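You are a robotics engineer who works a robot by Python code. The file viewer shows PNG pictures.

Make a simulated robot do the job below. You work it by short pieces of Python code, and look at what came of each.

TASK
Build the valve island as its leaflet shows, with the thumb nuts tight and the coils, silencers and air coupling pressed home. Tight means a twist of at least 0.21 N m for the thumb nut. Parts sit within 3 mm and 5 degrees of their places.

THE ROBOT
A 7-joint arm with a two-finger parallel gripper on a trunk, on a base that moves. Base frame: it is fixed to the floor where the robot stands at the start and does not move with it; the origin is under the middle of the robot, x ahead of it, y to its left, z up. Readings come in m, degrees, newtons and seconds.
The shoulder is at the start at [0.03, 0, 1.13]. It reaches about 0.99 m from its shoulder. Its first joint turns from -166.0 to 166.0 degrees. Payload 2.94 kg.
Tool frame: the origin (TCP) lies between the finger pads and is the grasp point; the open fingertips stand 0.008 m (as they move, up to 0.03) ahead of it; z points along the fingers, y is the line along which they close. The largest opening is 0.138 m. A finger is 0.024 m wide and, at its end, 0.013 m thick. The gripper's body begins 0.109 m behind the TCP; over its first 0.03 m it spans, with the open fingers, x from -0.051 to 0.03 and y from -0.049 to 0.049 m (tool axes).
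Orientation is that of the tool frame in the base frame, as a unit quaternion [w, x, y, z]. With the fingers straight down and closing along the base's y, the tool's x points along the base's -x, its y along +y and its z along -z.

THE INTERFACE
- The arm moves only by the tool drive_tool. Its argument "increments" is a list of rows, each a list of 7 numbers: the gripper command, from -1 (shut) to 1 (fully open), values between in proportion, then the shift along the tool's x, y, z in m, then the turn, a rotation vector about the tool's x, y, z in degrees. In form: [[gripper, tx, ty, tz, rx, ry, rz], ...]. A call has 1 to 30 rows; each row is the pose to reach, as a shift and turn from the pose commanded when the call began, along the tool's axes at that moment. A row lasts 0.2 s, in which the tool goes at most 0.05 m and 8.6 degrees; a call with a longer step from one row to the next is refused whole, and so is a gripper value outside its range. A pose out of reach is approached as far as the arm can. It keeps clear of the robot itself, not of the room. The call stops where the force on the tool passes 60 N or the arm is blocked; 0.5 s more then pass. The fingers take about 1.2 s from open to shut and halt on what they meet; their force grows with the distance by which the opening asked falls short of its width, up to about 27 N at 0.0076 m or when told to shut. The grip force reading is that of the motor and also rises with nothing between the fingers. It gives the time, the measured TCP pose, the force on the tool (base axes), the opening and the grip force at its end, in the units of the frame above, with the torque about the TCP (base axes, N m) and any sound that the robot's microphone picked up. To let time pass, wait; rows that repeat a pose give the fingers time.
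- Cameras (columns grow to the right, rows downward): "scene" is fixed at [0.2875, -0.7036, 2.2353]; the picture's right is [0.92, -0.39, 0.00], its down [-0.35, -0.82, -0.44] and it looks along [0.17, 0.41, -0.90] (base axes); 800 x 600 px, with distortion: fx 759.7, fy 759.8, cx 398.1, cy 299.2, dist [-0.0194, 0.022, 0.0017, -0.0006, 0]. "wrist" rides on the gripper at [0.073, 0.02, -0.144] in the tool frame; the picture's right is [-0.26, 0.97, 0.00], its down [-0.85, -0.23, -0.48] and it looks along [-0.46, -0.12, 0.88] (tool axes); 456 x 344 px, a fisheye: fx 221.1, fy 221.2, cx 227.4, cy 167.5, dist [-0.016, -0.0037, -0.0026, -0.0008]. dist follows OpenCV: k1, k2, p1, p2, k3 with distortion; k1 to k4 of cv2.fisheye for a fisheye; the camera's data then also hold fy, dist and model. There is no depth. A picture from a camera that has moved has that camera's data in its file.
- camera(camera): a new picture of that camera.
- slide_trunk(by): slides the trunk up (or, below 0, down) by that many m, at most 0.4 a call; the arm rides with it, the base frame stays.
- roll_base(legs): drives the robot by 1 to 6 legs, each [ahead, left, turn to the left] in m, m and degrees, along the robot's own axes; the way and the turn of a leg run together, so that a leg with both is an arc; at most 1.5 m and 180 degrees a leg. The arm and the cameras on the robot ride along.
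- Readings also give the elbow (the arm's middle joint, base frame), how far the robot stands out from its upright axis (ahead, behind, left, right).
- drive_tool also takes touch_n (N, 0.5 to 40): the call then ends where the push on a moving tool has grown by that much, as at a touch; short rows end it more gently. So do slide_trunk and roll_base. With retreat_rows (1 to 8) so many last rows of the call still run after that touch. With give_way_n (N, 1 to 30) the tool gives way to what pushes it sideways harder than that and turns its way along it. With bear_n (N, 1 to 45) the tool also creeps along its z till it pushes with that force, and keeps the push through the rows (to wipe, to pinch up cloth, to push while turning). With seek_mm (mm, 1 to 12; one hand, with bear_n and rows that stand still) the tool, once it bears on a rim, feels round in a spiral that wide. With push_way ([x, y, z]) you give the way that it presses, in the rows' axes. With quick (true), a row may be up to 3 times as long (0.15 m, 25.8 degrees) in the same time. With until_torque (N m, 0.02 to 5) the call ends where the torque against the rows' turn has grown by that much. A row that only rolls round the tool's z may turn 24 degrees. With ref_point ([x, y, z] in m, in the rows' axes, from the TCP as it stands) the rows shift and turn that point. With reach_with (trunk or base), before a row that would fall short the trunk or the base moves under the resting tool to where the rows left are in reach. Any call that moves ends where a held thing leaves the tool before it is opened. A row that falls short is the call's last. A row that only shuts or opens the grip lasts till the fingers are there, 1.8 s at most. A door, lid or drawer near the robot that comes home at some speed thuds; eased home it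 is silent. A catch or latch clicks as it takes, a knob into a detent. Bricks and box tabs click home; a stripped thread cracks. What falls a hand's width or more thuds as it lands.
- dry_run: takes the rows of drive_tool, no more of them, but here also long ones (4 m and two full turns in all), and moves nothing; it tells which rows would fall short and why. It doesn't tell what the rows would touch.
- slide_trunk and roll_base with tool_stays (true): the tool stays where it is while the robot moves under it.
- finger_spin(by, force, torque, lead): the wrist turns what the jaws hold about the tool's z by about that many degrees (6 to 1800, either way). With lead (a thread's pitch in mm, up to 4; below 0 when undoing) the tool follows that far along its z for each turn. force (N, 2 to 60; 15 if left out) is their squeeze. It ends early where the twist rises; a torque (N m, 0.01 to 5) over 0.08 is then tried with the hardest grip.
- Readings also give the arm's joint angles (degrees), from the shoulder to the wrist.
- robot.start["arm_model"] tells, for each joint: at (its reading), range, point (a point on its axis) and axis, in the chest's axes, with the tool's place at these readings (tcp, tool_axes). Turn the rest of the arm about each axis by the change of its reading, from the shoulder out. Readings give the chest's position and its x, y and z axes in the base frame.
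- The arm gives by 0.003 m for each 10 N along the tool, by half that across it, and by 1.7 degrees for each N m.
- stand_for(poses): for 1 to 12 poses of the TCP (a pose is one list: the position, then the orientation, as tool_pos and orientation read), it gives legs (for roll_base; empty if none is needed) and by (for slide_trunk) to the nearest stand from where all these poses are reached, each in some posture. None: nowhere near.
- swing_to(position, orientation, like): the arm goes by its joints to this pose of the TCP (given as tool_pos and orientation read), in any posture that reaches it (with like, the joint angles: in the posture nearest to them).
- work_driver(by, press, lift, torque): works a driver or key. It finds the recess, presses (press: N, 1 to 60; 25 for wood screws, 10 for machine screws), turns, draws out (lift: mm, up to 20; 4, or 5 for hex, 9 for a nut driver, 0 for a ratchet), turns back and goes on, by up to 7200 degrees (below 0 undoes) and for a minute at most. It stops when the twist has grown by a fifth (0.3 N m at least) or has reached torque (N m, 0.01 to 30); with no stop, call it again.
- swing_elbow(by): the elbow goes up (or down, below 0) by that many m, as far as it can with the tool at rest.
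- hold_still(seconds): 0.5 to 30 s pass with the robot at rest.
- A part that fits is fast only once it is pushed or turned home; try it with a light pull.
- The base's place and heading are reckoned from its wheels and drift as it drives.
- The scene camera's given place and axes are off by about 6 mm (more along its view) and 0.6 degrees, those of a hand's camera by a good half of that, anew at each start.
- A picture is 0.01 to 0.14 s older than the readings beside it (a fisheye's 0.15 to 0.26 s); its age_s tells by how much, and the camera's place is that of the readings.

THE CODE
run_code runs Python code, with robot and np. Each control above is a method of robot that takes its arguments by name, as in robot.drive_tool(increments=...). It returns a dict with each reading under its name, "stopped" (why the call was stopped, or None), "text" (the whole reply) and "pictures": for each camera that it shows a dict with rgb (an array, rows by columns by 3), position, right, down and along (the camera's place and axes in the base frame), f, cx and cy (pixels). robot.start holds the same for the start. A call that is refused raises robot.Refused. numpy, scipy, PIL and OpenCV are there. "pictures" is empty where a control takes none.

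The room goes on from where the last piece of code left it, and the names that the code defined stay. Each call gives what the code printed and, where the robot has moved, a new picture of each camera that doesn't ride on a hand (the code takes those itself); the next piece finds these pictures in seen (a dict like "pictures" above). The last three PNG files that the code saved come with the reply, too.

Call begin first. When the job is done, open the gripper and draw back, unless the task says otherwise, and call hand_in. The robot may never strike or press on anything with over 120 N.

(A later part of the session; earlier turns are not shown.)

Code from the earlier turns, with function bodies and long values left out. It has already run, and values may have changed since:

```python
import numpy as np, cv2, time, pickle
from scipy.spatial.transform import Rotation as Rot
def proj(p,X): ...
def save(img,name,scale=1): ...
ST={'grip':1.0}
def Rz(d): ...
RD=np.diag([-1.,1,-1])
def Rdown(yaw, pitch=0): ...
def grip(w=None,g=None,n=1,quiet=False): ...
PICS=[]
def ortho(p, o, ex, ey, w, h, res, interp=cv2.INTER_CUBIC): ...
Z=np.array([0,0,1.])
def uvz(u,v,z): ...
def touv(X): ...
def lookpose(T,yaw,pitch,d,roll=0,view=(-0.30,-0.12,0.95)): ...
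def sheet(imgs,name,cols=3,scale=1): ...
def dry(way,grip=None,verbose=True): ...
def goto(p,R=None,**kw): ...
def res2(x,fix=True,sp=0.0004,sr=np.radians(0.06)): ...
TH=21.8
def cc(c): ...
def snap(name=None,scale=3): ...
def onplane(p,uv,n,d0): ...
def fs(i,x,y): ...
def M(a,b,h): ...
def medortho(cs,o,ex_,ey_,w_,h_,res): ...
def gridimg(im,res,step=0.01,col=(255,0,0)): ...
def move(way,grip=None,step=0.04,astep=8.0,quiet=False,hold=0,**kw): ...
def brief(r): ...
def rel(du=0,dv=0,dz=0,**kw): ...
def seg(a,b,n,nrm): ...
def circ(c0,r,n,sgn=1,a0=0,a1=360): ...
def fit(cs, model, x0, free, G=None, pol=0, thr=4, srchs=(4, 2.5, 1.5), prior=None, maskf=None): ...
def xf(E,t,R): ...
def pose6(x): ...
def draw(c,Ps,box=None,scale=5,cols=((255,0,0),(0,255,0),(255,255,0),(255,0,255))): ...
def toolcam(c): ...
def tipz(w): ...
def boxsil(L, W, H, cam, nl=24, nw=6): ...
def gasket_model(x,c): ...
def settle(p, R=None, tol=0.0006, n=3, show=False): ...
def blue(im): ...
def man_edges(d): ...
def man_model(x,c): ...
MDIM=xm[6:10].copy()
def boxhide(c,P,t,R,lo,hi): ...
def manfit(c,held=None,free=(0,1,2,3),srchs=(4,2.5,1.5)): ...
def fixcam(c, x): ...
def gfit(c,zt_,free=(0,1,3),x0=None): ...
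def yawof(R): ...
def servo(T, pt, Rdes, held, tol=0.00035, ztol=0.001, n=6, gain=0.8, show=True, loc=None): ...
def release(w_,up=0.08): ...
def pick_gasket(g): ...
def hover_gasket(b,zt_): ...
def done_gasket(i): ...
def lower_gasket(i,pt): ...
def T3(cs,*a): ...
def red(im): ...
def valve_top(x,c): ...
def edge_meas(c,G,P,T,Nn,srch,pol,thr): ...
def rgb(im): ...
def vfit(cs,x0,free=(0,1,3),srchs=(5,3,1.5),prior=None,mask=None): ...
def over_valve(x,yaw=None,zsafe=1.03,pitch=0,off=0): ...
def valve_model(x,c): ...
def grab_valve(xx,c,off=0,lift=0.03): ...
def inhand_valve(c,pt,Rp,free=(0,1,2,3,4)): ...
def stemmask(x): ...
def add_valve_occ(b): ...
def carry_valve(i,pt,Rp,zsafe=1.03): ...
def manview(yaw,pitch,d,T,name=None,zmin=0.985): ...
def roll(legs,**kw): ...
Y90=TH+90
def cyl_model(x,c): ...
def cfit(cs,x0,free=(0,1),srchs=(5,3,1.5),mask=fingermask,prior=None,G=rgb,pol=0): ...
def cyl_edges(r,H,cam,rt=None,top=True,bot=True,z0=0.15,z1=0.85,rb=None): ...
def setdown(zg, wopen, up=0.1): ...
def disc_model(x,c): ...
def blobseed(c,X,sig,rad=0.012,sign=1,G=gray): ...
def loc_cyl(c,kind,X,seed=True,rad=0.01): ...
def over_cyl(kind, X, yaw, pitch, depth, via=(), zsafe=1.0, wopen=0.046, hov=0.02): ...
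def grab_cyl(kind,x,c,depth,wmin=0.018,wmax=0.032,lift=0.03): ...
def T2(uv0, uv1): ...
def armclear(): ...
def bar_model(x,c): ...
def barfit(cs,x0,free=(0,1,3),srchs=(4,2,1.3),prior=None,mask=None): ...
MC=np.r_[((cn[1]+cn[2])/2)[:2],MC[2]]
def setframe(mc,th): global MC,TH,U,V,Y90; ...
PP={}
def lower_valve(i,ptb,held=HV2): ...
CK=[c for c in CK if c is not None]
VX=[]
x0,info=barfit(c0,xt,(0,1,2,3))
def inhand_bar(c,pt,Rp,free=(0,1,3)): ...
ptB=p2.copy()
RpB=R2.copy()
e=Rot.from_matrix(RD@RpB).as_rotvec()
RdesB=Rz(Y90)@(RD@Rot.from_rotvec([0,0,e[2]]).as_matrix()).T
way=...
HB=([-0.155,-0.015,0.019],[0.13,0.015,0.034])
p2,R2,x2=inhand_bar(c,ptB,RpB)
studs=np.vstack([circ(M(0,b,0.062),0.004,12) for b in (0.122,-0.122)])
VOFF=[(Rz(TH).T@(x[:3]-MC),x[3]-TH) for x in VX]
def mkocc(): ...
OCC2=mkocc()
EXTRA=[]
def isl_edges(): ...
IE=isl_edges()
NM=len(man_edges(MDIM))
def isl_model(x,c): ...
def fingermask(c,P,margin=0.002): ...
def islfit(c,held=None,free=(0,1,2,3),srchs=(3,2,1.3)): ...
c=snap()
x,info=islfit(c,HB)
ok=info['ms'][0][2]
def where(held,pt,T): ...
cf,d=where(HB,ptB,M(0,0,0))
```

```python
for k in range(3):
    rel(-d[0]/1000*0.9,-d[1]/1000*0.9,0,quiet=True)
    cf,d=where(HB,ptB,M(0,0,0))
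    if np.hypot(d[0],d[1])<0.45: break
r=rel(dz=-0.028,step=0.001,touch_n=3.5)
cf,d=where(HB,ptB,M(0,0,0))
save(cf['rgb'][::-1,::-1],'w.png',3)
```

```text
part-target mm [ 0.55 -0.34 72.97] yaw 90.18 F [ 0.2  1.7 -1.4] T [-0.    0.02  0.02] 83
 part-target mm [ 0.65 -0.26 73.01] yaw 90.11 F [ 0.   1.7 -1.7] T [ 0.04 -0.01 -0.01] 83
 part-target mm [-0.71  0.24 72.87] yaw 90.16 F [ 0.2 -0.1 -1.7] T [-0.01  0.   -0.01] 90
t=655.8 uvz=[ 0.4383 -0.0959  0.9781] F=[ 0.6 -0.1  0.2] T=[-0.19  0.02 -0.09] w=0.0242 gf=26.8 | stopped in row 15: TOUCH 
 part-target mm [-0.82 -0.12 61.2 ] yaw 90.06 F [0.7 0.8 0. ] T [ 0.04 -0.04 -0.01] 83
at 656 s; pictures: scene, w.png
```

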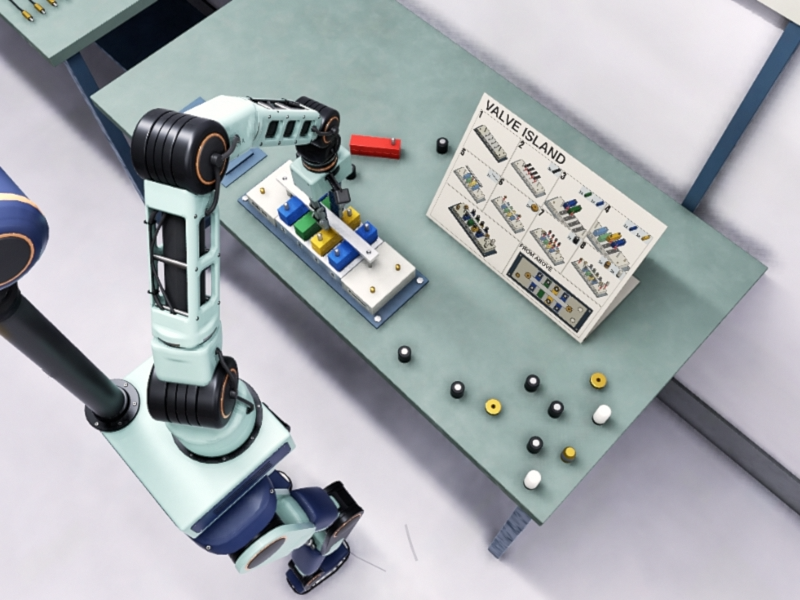

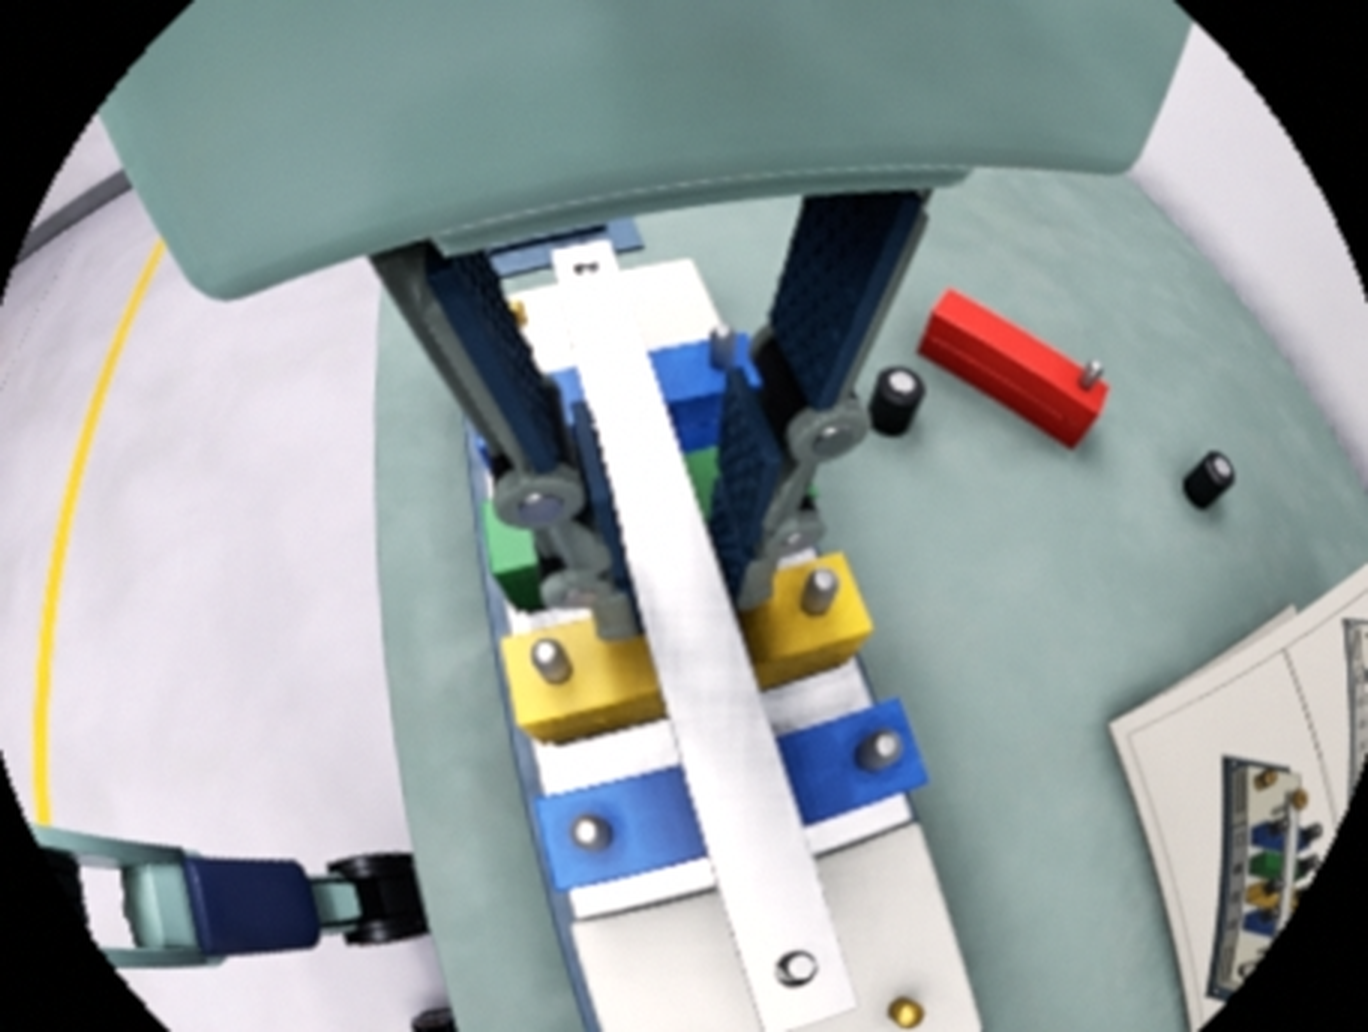

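```python
for j in range(4):
    for k in range(2):
        if np.hypot(d[0],d[1])<0.4: break
        rel(-d[0]/1000*0.8,-d[1]/1000*0.8,0,quiet=True)
        cf,d=where(HB,ptB,M(0,0,0))
    r=rel(dz=-(d[2]-46)/1000,step=0.001,touch_n=5)
    cf,d=where(HB,ptB,M(0,0,0))
    if d[2]<52: break
save(cf['rgb'][::-1,::-1],'w.png',3)
```

```text
part-target mm [-0.92 -0.44 61.53] yaw 90.15 F [ 0.8  0.6 -2.1] T [-0.01 -0.03 -0.04] 79
 part-target mm [-0.71 -0.31 61.3 ] yaw 90.05 F [-0.1 -0.2 -0.3] T [ 0.12  0.   -0.01] 84
t=659.2 uvz=[ 0.4383 -0.0961  0.9781] F=[ 0.2 -0.3  0.2] T=[ 0.05 -0.   -0.03] w=0.0242 gf=27.4 | stopped in row 3: TOUCH 
 part-target mm [-0.7  -0.22 61.32] yaw 90.07 F [0.1 0.  0.2] T [ 0.03  0.01 -0.01] 84
 part-target mm [-0.06  0.43 60.69] yaw 90.16 F [ 0.5  0.1 -1.7] T [-0.04  0.06  0.01] 83
 part-target mm [ 0.09  0.5  61.54] yaw 90.13 F [ 0.2 -0.  -1.9] T [ 0.01  0.01 -0.01] 85
t=665.0 uvz=[ 0.4376 -0.0944  0.967 ] F=[-0.3 -0.3  0.7] T=[ 0.05  0.01 -0.04] w=0.0242 gf=26.9 | stopped in row 15: TOUCH 
 part-target mm [ 0.99  0.41 50.27] yaw 90.09 F [-0.3 -0.2 -0.1] T [ 0.08 -0.01 -0.03] 86
at 666 s; pictures: scene, w.png
```

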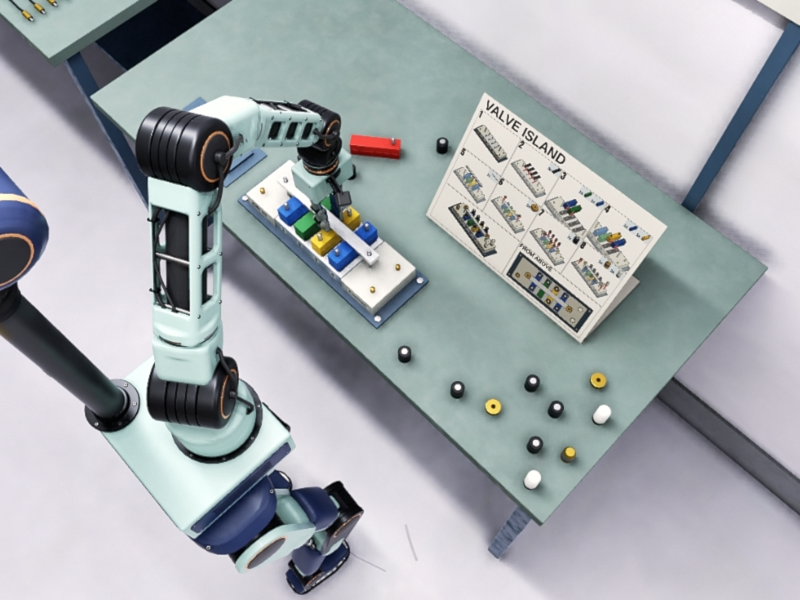

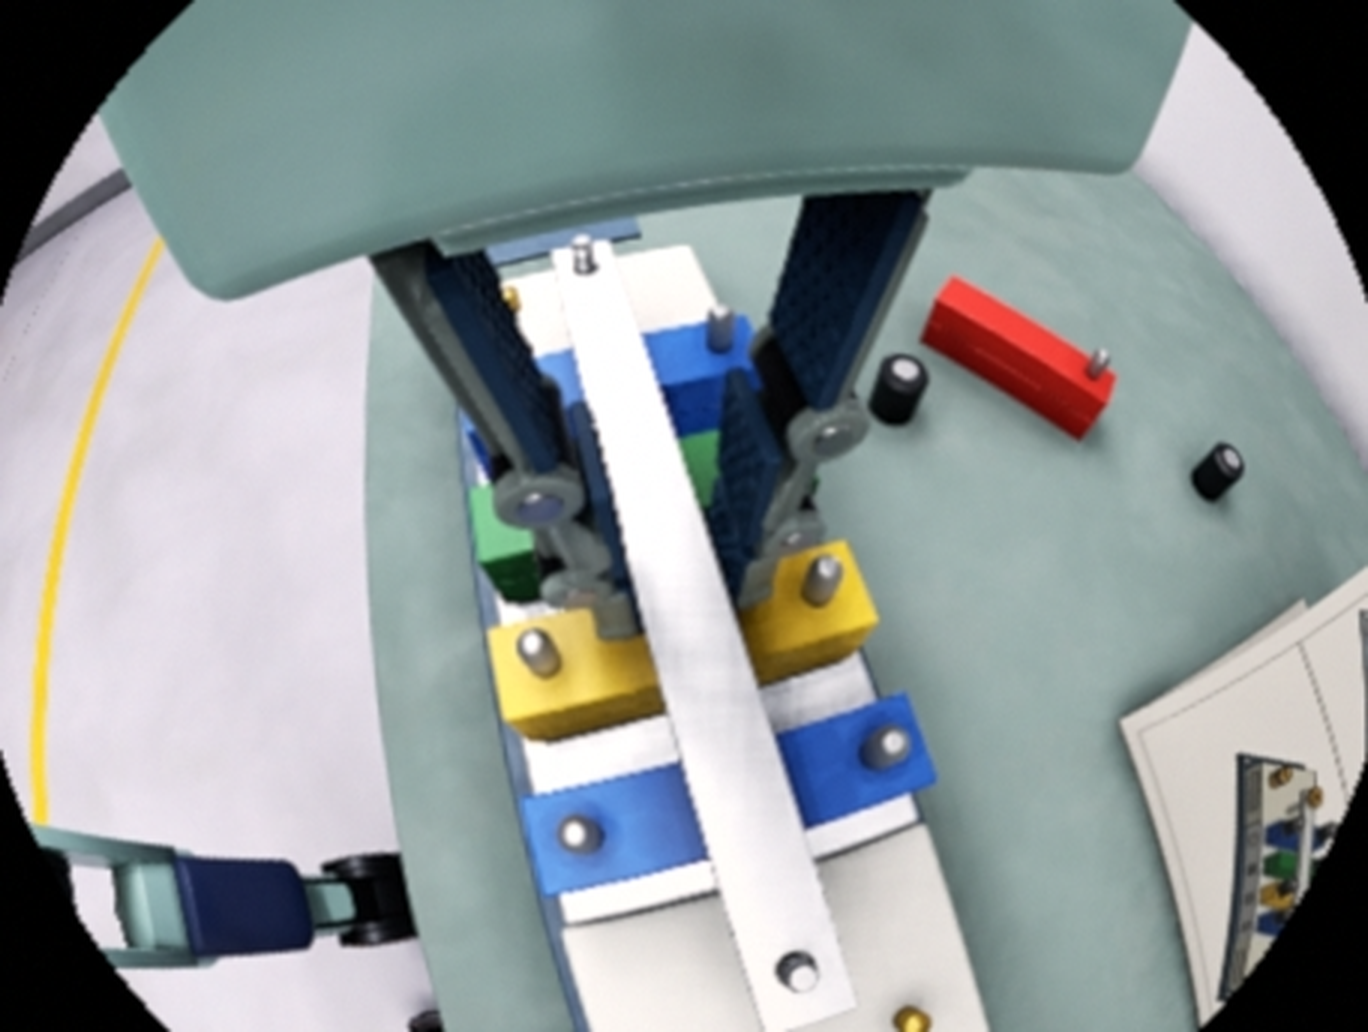

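```python
rel(-0.0005,-0.0002,0,quiet=True)
release(0.032,0.10)
EXTRA.append(([-0.0135,-0.140,0.0405],[0.0135,0.140,0.052]))
def manview(yaw,pitch,d,T,name=None,zmin=0.985):
    tp,R=lookpose(T,yaw,pitch,d)
    low=min((tp+R@np.array([x,y,tipz(ST['r']['gripper_width'])]))[2] for x in(-.012,.012) for y in (-.085,.085))
    if low<zmin: tp[2]+=zmin-low
    if dry([(tp,R)],verbose=False):
        goto(tp,R,quiet=True); c=snap(name); x,info=islfit(c); print('fit',(touv(x[:3]-MC)*1000).round(1),round(x[3]-TH,2),info['n'],round(info['mad'],2)); return fixcam(c,x)
    print('not in reach',yaw,pitch)
grip(g=1,quiet=True)
CB=[manview(TH+70,35,0.22,M(0,-0.122,0.055),'w0.png'),manview(TH,0,0.27,M(0,0,0.05),'w1.png')]
xbar,info=barfit([c for c in CB if c is not None],np.r_[M(0,0,0.0503),Y90,0,0,x0[6:]],(0,1,2,3),srchs=(2,1.2)); print(touv(xbar[:3]-MC)*1000,xbar[3]-TH,info['n'],info['mad'])
c=CB[0]; d_=M(0,-0.122,0.055)-c['position']; d_[2]=0; d_/=np.linalg.norm(d_)
save(gridimg(ortho(c,M(0,-0.122,0.05),np.cross(d_,Z),-Z,0.06,0.06,0.00007),0.00007,step=0.002),'o0.png')
```

```text
fit [-0.7 -1.2  0.7] 0.16 153 0.2
fit [ 0.3 -0.7  0.7] -0.02 185 0.15
[ 0.0059 -0.6003 50.9507] 90.084310803932 213 0.1781921272867829
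at 675 s; pictures: scene, w0.png, w1.png, o0.png
```

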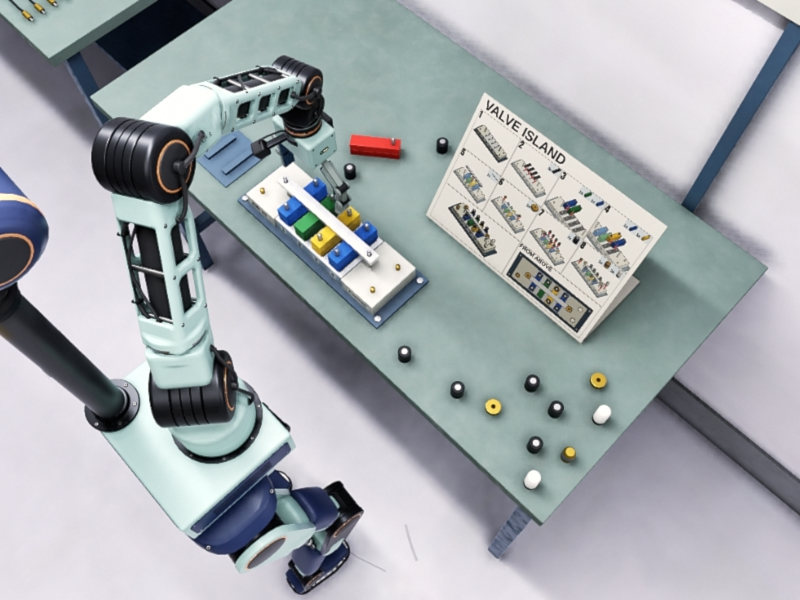

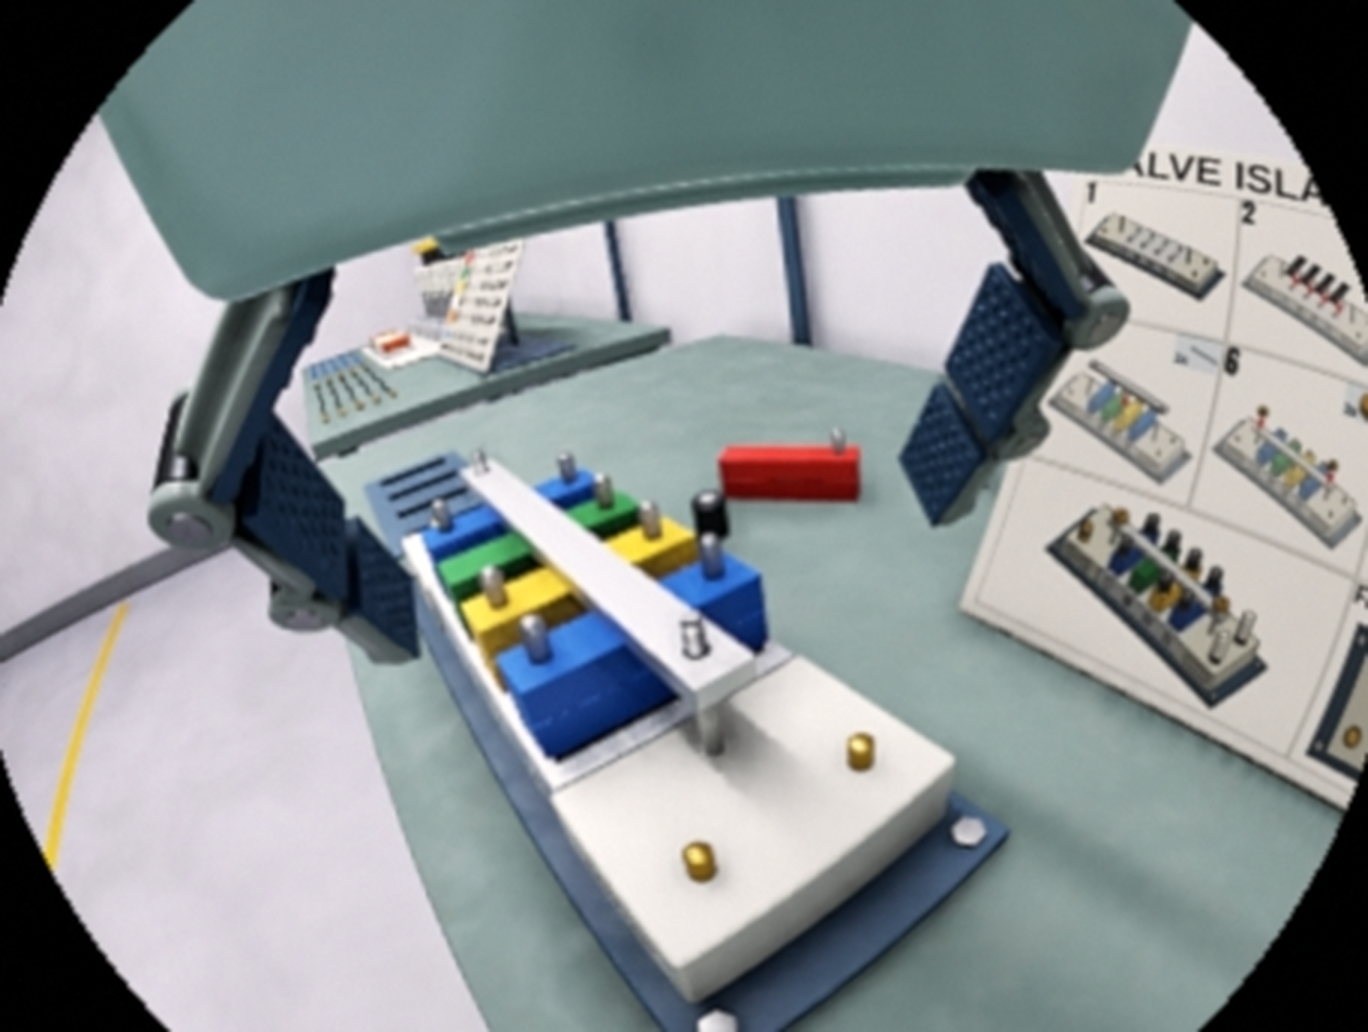

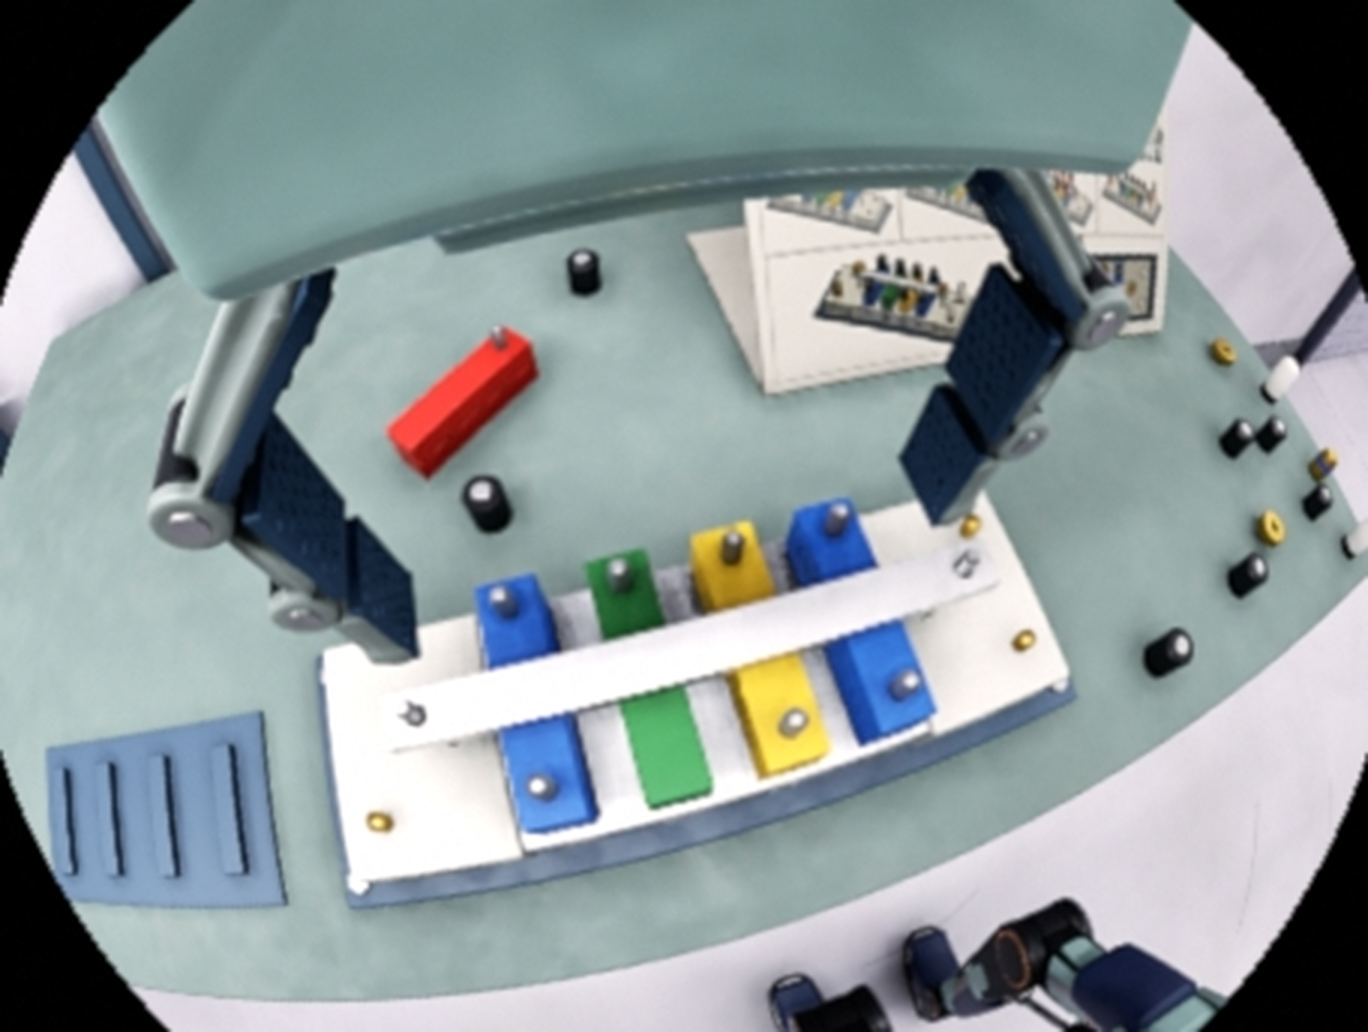

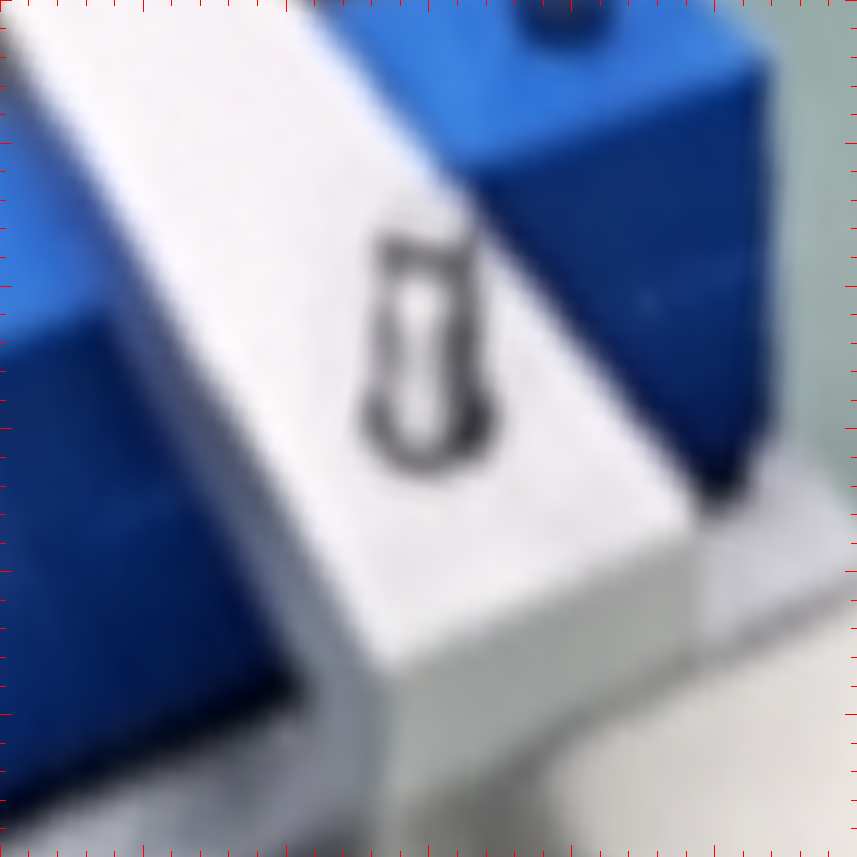

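```python
grip(0.052,quiet=True)
X=PP['nut1'].copy()
tp,R=lookpose(X,TH-50,35,0.215,view=(-0.36,-0.105,0.93)); print(touv(tp))
way=[(np.r_[ST['cp'][:2],1.05],None),(uvz(0.40,-0.42,1.05),Rdown(TH-20,10)),(np.r_[tp[:2],1.0],R),(np.r_[tp[:2],0.95],R)]
assert dry(way); move(way); NV=[snap()]
way=[(np.r_[X[:2],0.97],Rdown(TH)),(np.r_[X[:2],0.925],Rdown(TH))]; assert dry(way); move(way); NV.append(snap())
def nut_model(x,c):
    t,R=pose6(x); cam=R.T@(np.array(c['position'])-t)
    return xf(np.vstack([circ([0,0,0],x[6],24,1),circ([0,0,0],x[7],12,-1)]),t,R)
def gold(im): im=im.astype(float); return (im[...,0]+im[...,1])/2-0.6*im[...,2]
xn,info=fit(NV,nut_model,np.r_[X,0,0,0,0.016,0.004],(0,1,2,6,7),G=rgb,thr=4,maskf=fingermask,srchs=(4,2,1.3)); print(touv(xn[:3]),xn[6:],info['n'],info['mad'])
ims=[]
for c in NV:
    uv=proj(c,X)[0]; ims.append(draw(c,[nut_model(xn,c)],box=(int(uv[0])-35,int(uv[1])-35,int(uv[0])+35,int(uv[1])+35),scale=10))
sheet(ims,'o0.png',cols=2)
```

```text
[ 0.3808 -0.541   0.9065]
every row is in reach
t=680.0 uvz=[ 0.3806 -0.5403  0.951 ] F=[-0.4  0.7 -0.4] T=[-0.   -0.03  0.  ] w=0.0516 gf=0.1 |  
every row is in reach
t=682.9 uvz=[ 0.4007 -0.5695  0.9249] F=[-0.7  1.2  0.1] T=[ 0.   -0.04  0.03] w=0.0516 gf=0.1 |  
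[ 0.402  -0.5693  0.8665] [0.0148 0.004 ] 72 0.1518142919416564
at 683 s; pictures: scene, o0.png
```

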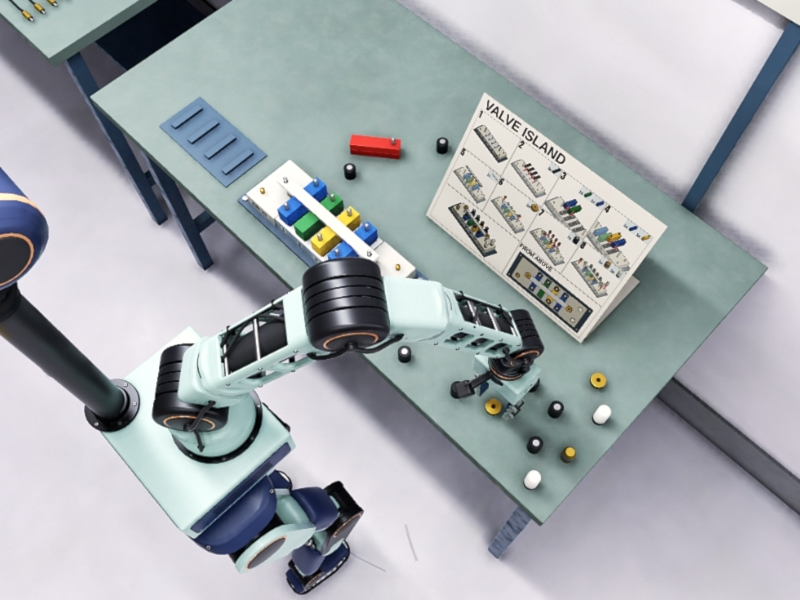

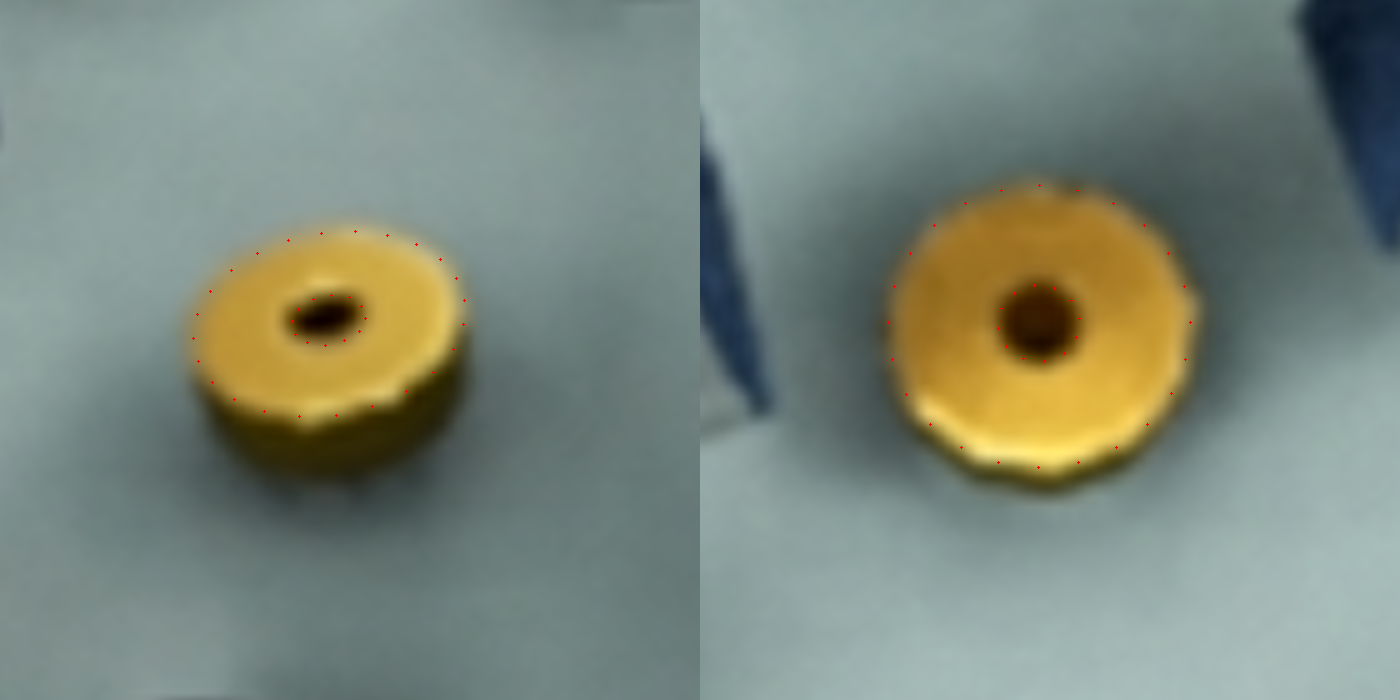

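```python
_loc=loc_cyl
def loc_cyl(c,kind,X,seed=True,rad=0.01):
    X=np.array(X,float)
    if kind=='nut':
        if seed: X=blobseed(c,X,0.002,rad,sign=-1)
        x,info=fit(c,disc_model,np.r_[X,0,0,0,0.004],(0,1,6),pol=1,thr=4,srchs=(2.5,1.5))
        x2,info=fit(c,nut_model,np.r_[x[:6],0.0149,x[6]],(0,1,7),G=rgb,thr=4,maskf=lambda c,P:fingermask(c,P,0.001),srchs=(1.5,1.2))
        x[:3]=(x[:3]+x2[:3])/2
        return x,info,nut_model(np.r_[x[:6],0.0149,x[6]],c)
    return _loc(c,kind,X,seed,rad)
def grab_fine(kind,X,depth,wmin,wmax,lift=0.03,tol=0.0004,squeeze=0.010):
    c=snap(); x,info,E=loc_cyl(c,kind,X)
    q=c['Rt'].T@(x[:3]-Z*depth-c['P'])-[0,0,0.030]
    goto(ST['cp']+c['Rt']@(q*[1,1,0]+[0,0,max(0,q[2]-depth-0.004)]),step=0.008,quiet=True)
    c=snap(); x,info,E=loc_cyl(c,kind,x[:3],seed=False); q=c['Rt'].T@(x[:3]-Z*depth-c['P'])-[0,0,0.030]
    assert np.hypot(q[0],q[1])<0.004
    goto(ST['cp']+c['Rt']@(q*[.7,.7,1]),step=0.004,touch_n=5,quiet=True); assert not ST['bad']
    for k in range(4):
        c=snap(); x,info,E=loc_cyl(c,kind,x[:3],seed=False); q=c['Rt'].T@(x[:3]-Z*depth-c['P'])-[0,0,0.030]; print('  q',(q*1000).round(2))
        if (abs(q[0])<tol and abs(q[1])<0.001 and abs(q[2])<0.0015) or k==3: break
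        goto(ST['cp']+c['Rt']@(q*0.7),quiet=True)
    r=grip(squeeze); assert wmin<r['gripper_width']<wmax
    c0=snap(); x0,info,E=loc_cyl(c0,kind,x[:3],seed=False)
    pt=c0['Rt'].T@(x0[:3]-c0['P']); print('top in tool',(pt*1000).round(2),info['n'],round(info['mad'],2))
    rel(dz=lift,step=0.006,quiet=True)
    c1=snap(); x1,info,E=loc_cyl(c1,kind,c1['P']+c1['Rt']@pt,seed=False); pt1=c1['Rt'].T@(x1[:3]-c1['P']); print('lifted',(pt1*1000).round(2))
    save(draw(c1,[E],box=(160,60,290,200),scale=7),'o1.png')
    return pt1,c0
ptN,c0=grab_fine('nut',xn[:3],0.012,0.027,0.033)
```

```text
q [ 0.01 -0.05  1.81]
  q [ 0.62  0.17 -0.43]
  q [ 0.25  0.01 -0.9 ]
t=689.8 uvz=[ 0.4028 -0.5684  0.8837] F=[-0.1 -0.3 -0.3] T=[-0.01  0.    0.04] w=0.0291 gf=27.2 | mean force: [0.25, -0.08, 0.06] 
top in tool [ 0.26 -0.29 17.05] 29 0.19
lifted [ 0.18 -0.24 17.05]
at 692 s; pictures: scene, o1.png
```

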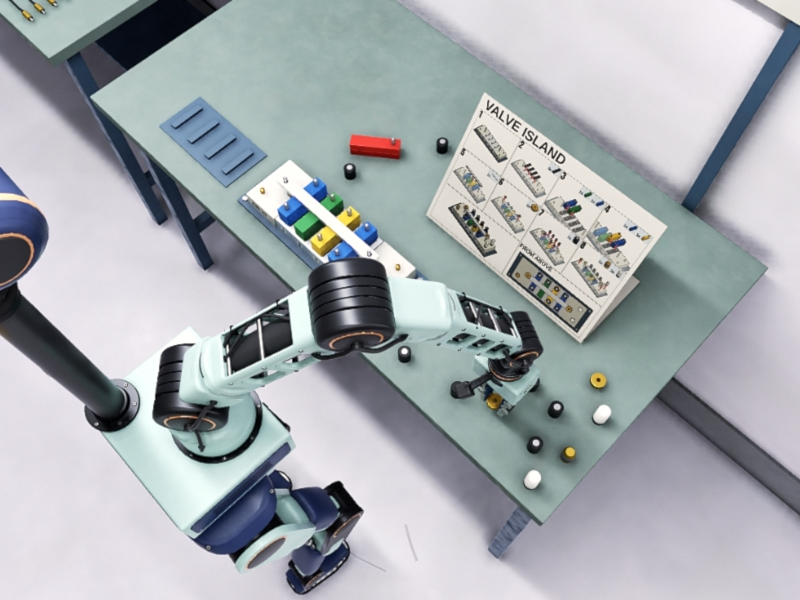

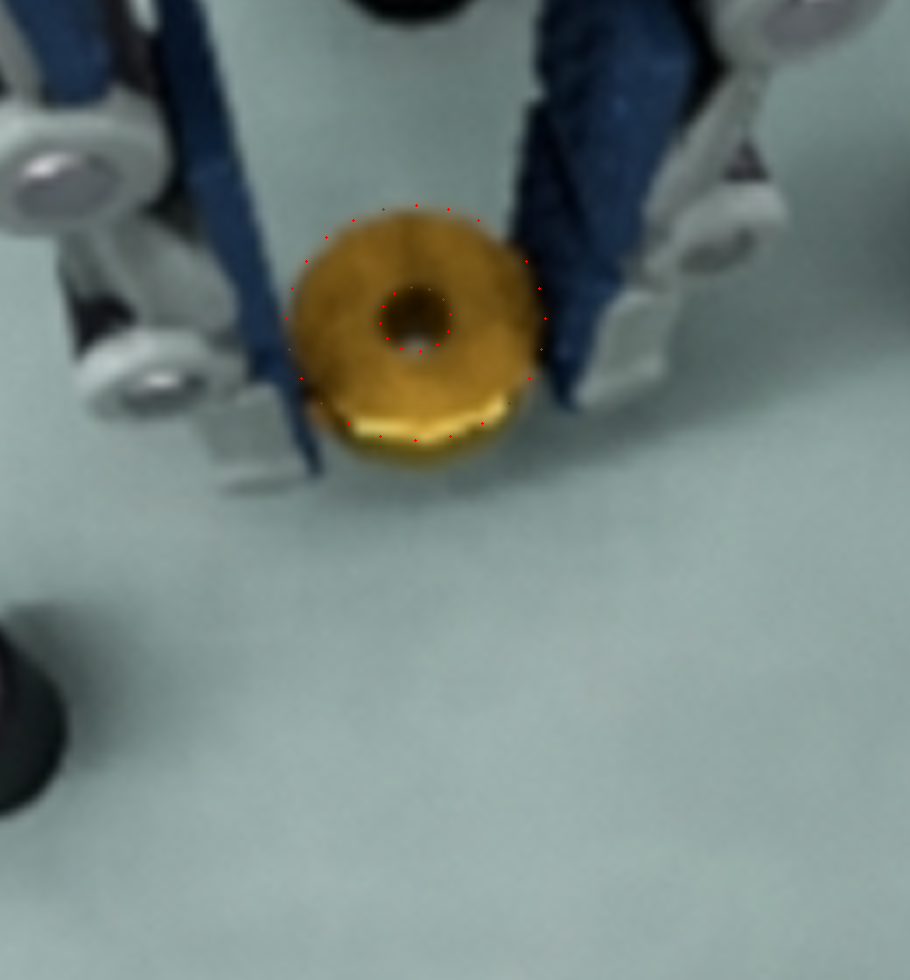

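```python
ptNb=ptN+[0,0,0.016]
HN=([-0.018,-0.018,0.015],[0.018,0.018,0.035])
way=[(np.r_[ST['cp'][:2],1.04],None),(M(0,-0.122,0.145),Rdown(TH)),(M(0,-0.122,0.078+0.033),Rdown(TH))]
assert dry(way); move(way)
cf=servo(M(0,-0.122,0.0675),ptNb,Rdown(TH),HN,tol=0.0004,ztol=0.0015,loc=islfit,n=7)
print([l for l in ST['r']['text'].split('\n') if 'allow' in l],ST['r']['joint angles'])
r=rel(dz=-0.014,step=0.0007,touch_n=3)
cf,d=where(HN,ptNb,M(0,-0.122,0))
save(draw(cf,[isl_model(np.r_[MC,TH,0,0],cf)],box=(110,20,340,230),scale=5),'o0.png')
```

```text
every row is in reach
t=695.9 uvz=[ 0.4394 -0.2047  1.003 ] F=[-0.1 -0.1 -0.1] T=[ 0.01 -0.02  0.  ] w=0.0291 gf=26.9 |  
 e [-2.04  0.74 -7.74] rot [0.   0.08 0.28] fit [-1.1 -0.8  1.4] 165 0.2
 e [ 0.29 -0.63 -2.3 ] rot [-0.    0.09  0.29] fit [-0.1 -0.3  1. ] 163 0.2
 e [ 1.05  0.2  -1.04] rot [-0.07  0.06 -0.2 ] fit [-0.1 -0.1  0.9] 167 0.16
 e [-0.15  0.83  0.83] rot [-0.07  0.07 -0.24] fit [-0.4 -0.4  1.5] 164 0.16
 e [ 0.29 -0.4   0.01] rot [ 0.19 -0.2   0.14] fit [-0.3 -0.5  1.2] 162 0.17
 e [ 0.14 -0.48  0.19] rot [ 0.19 -0.2   0.14] fit [-0.3 -0.6  1.4] 161 0.16
 e [ 0.14  0.73 -0.81] rot [-0.02  0.19  0.14] fit [-0.5 -0.8  0.7] 166 0.18
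[] [7.9, 23.4, 23.7, 116.0, -13.4, 43.0, 22.6]
t=706.9 uvz=[ 0.4399 -0.2039  0.9833] F=[ 1.8  2.4 -0.6] T=[0.   0.   0.01] w=0.0277 gf=27.3 | stopped in row 20: TOUCH 
 part-target mm [ 2.17  0.16 55.86] yaw -0.12 F [ 1.1  2.6 -0.2] T [-0.03  0.   -0.02] 158
at 707 s; pictures: scene, o0.png
```

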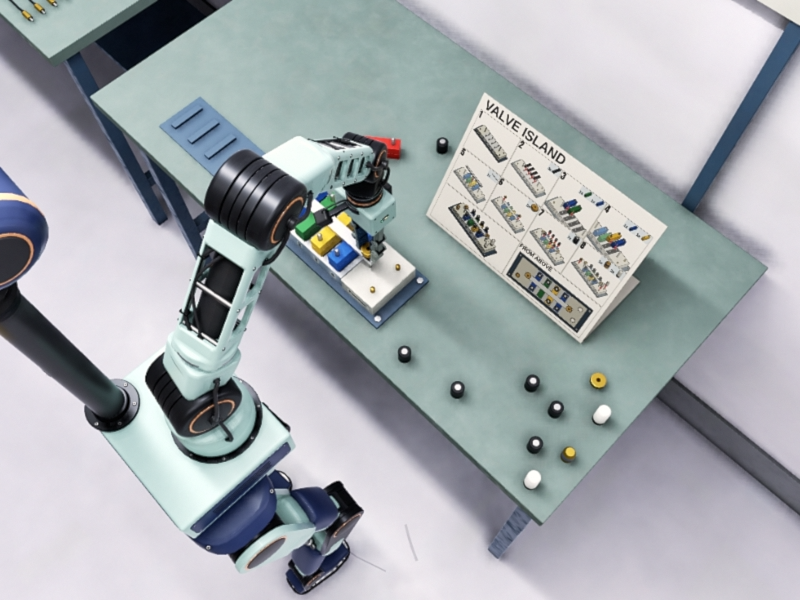

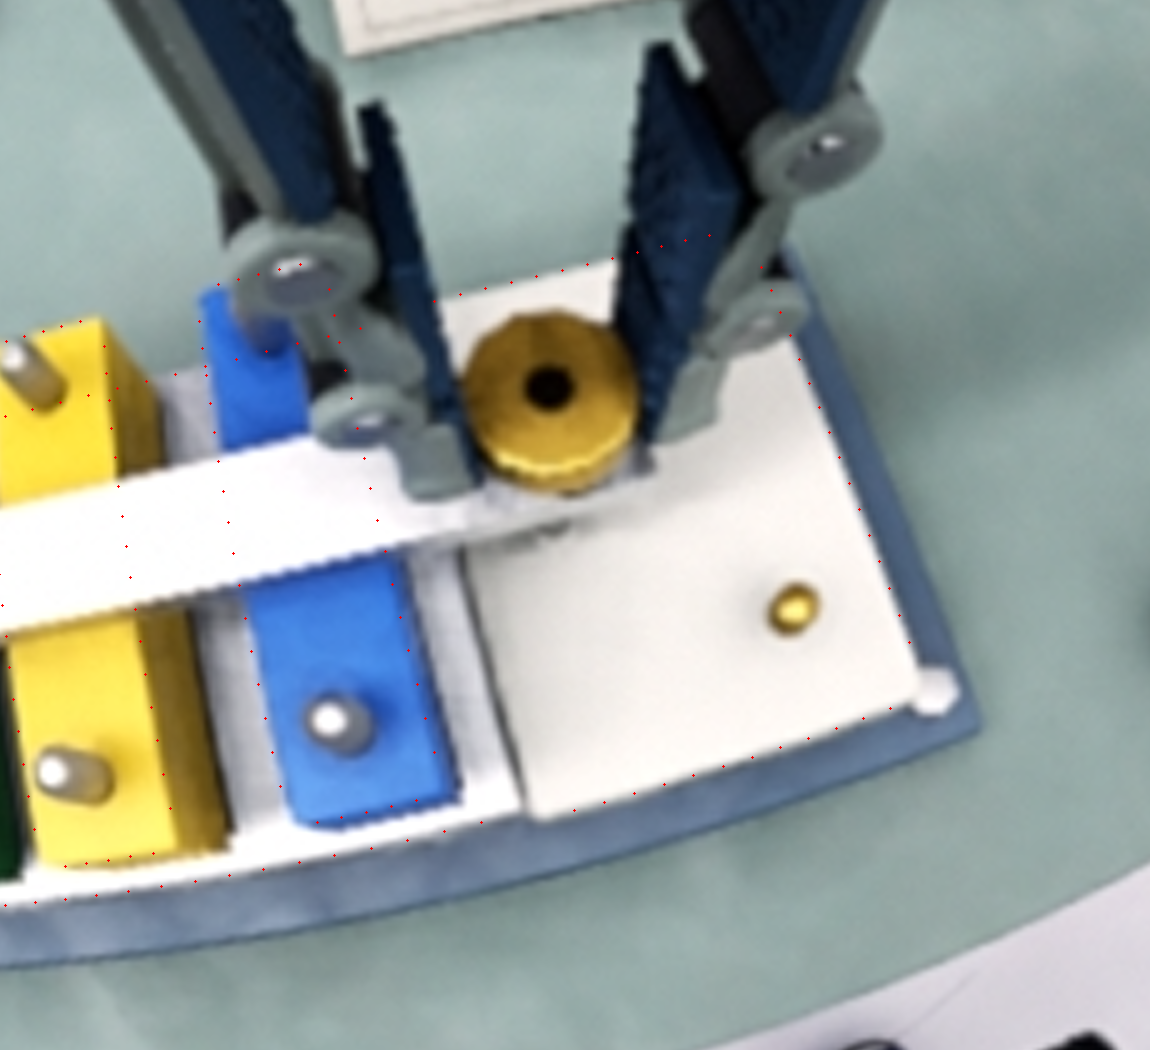

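```python
def nutpos(cf,zt_):
    x1,info,E=loc_cyl(cf,'nut',cf['P']+cf['Rt']@[0,0,zt_],seed=True,rad=0.005)
    p=cf['Rt'].T@(x1[:3]-cf['P']); print('nut top in tool',(p*1000).round(2),'in manifold',(touv(x1[:3]-MC)*1000).round(2),round(info['mad'],2)); return x1,E
x1,E=nutpos(cf,0.01705)
sheet([draw(PICS[[p['id'] for p in PICS].index(c0['id'])] and c0,[E*0+E],box=(190,90,265,165),scale=9),draw(cf,[E],box=(190,90,265,165),scale=9)],'o0.png',cols=2)
```

```text
nut top in tool [ 2.13 -0.12 17.04] in manifold [   0.16 -121.74   71.86] 0.19
at 707 s; pictures: o0.png
```

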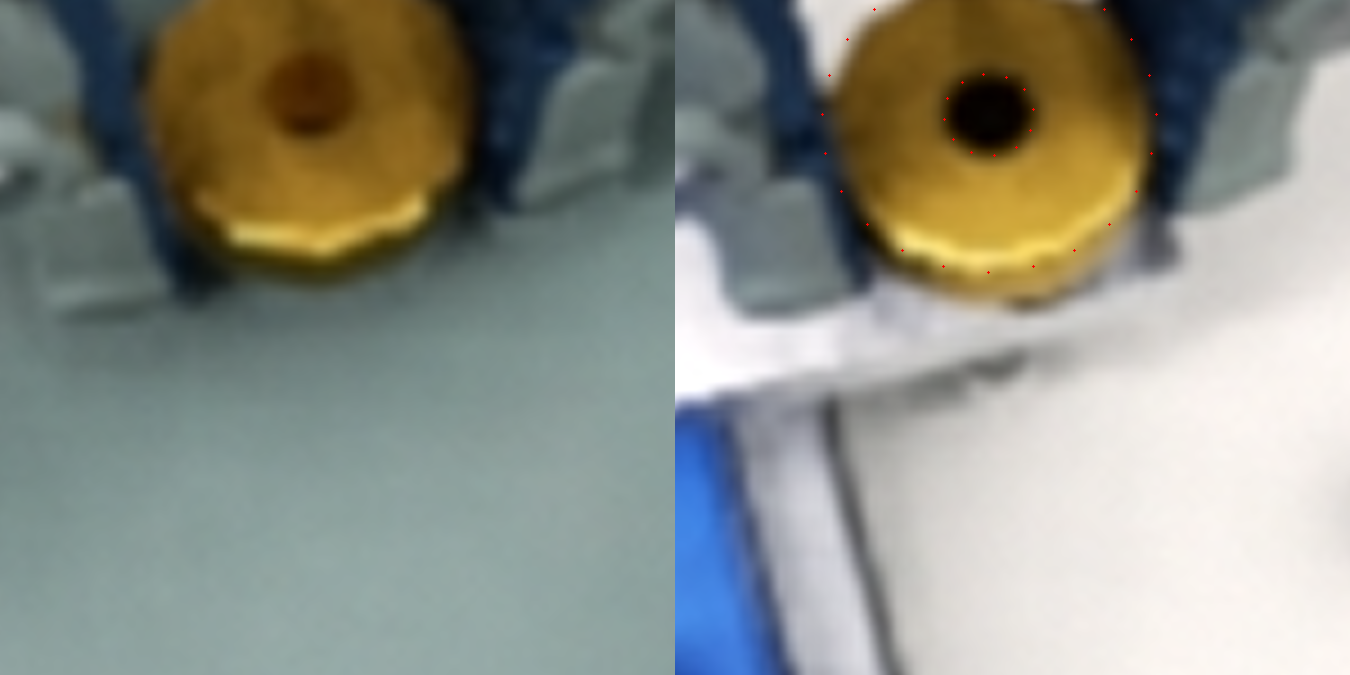

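```python
grip(0.037)
pax=np.array([0,0,0.030])
cf=servo(M(0,-0.122,0.0600),pax,Rdown(TH),HN,tol=0.0004,ztol=0.0012,loc=islfit,n=6)
x1,E=nutpos(cf,cf['P'][2]-MC[2]-0.0719)
r=grip(0.010); print(r['text'])
```

```text
t=708.0 uvz=[ 0.4387 -0.2056  0.9836] F=[-0.6 -0.3 -0.1] T=[ 0.02 -0.02 -0.02] w=0.0372 gf=0.1 | mean force: [0.03, 1.2, 0.25] 
 e [-2.42  1.19  0.98] rot [-0.07  0.17  0.14] fit [0.3 0.1 0.5] 151 0.23
 e [-0.28 -0.34 -0.5 ] rot [ 0.1  -0.01 -0.21] fit [ 0.2 -0.8  0.5] 170 0.19
 e [0.51 0.52 0.41] rot [ 0.09  0.04 -0.22] fit [0.4 1.1 0.3] 170 0.18
 e [0.66 0.16 0.41] rot [-0.15 -0.25  0.12] fit [ 0.2 -0.1  0.6] 165 0.17
 e [-0.01 -0.58 -0.6 ] rot [-0.17 -0.26  0.13] fit [-0.9 -0.1  1. ] 161 0.15
 e [ 0.7  -0.27 -0.66] rot [ 0.26 -0.01  0.12] fit [-1.2 -0.3  0.8] 162 0.22
nut top in tool [-1.16 -0.18 18.76] in manifold [   0.46 -121.86   71.9 ] 0.56
t=714.1 uvz=[ 0.4348 -0.2043  0.9855] F=[ 0.6 -0.7  0.3] T=[ 0.01 -0.04  0.  ] w=0.0277 gf=26.6 | mean force: [-0.24, 0.07, 0.06] 
time_s: 714.1
tool_pos: [0.4801, -0.017, 0.9855]
orientation: [0.0, -0.201, 0.98, -0.002]
wrist_force: [0.8, -0.4, 0.3]
mean force: [-0.24, 0.07, 0.06]
wrist_torque: [0.02, -0.03, 0.0]
gripper_width: 0.0277
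grasp_force: 26.6
joint angles: [6.8, 24.5, 22.9, 116.4, -14.4, 41.6, 23.8]
elbow: [0.2968, -0.1956, 1.4964]
joints allow a turn about the tool's z of: [210.0, -240.0]
trunk travel left (down, up): [-0.403, 0.051]
robot x, y, heading: [0.1016, -0.2651, 21.8]
stands out: [0.498, 0.283, 0.283, 0.283]
chest position: [0.1012, -0.2668, 1.1828]
chest axes: [[0.9282, 0.372, 0.0], [-0.372, 0.9282, 0.0], [0.0, 0.0, 1.0]]
at 714 s; pictures: scene
```

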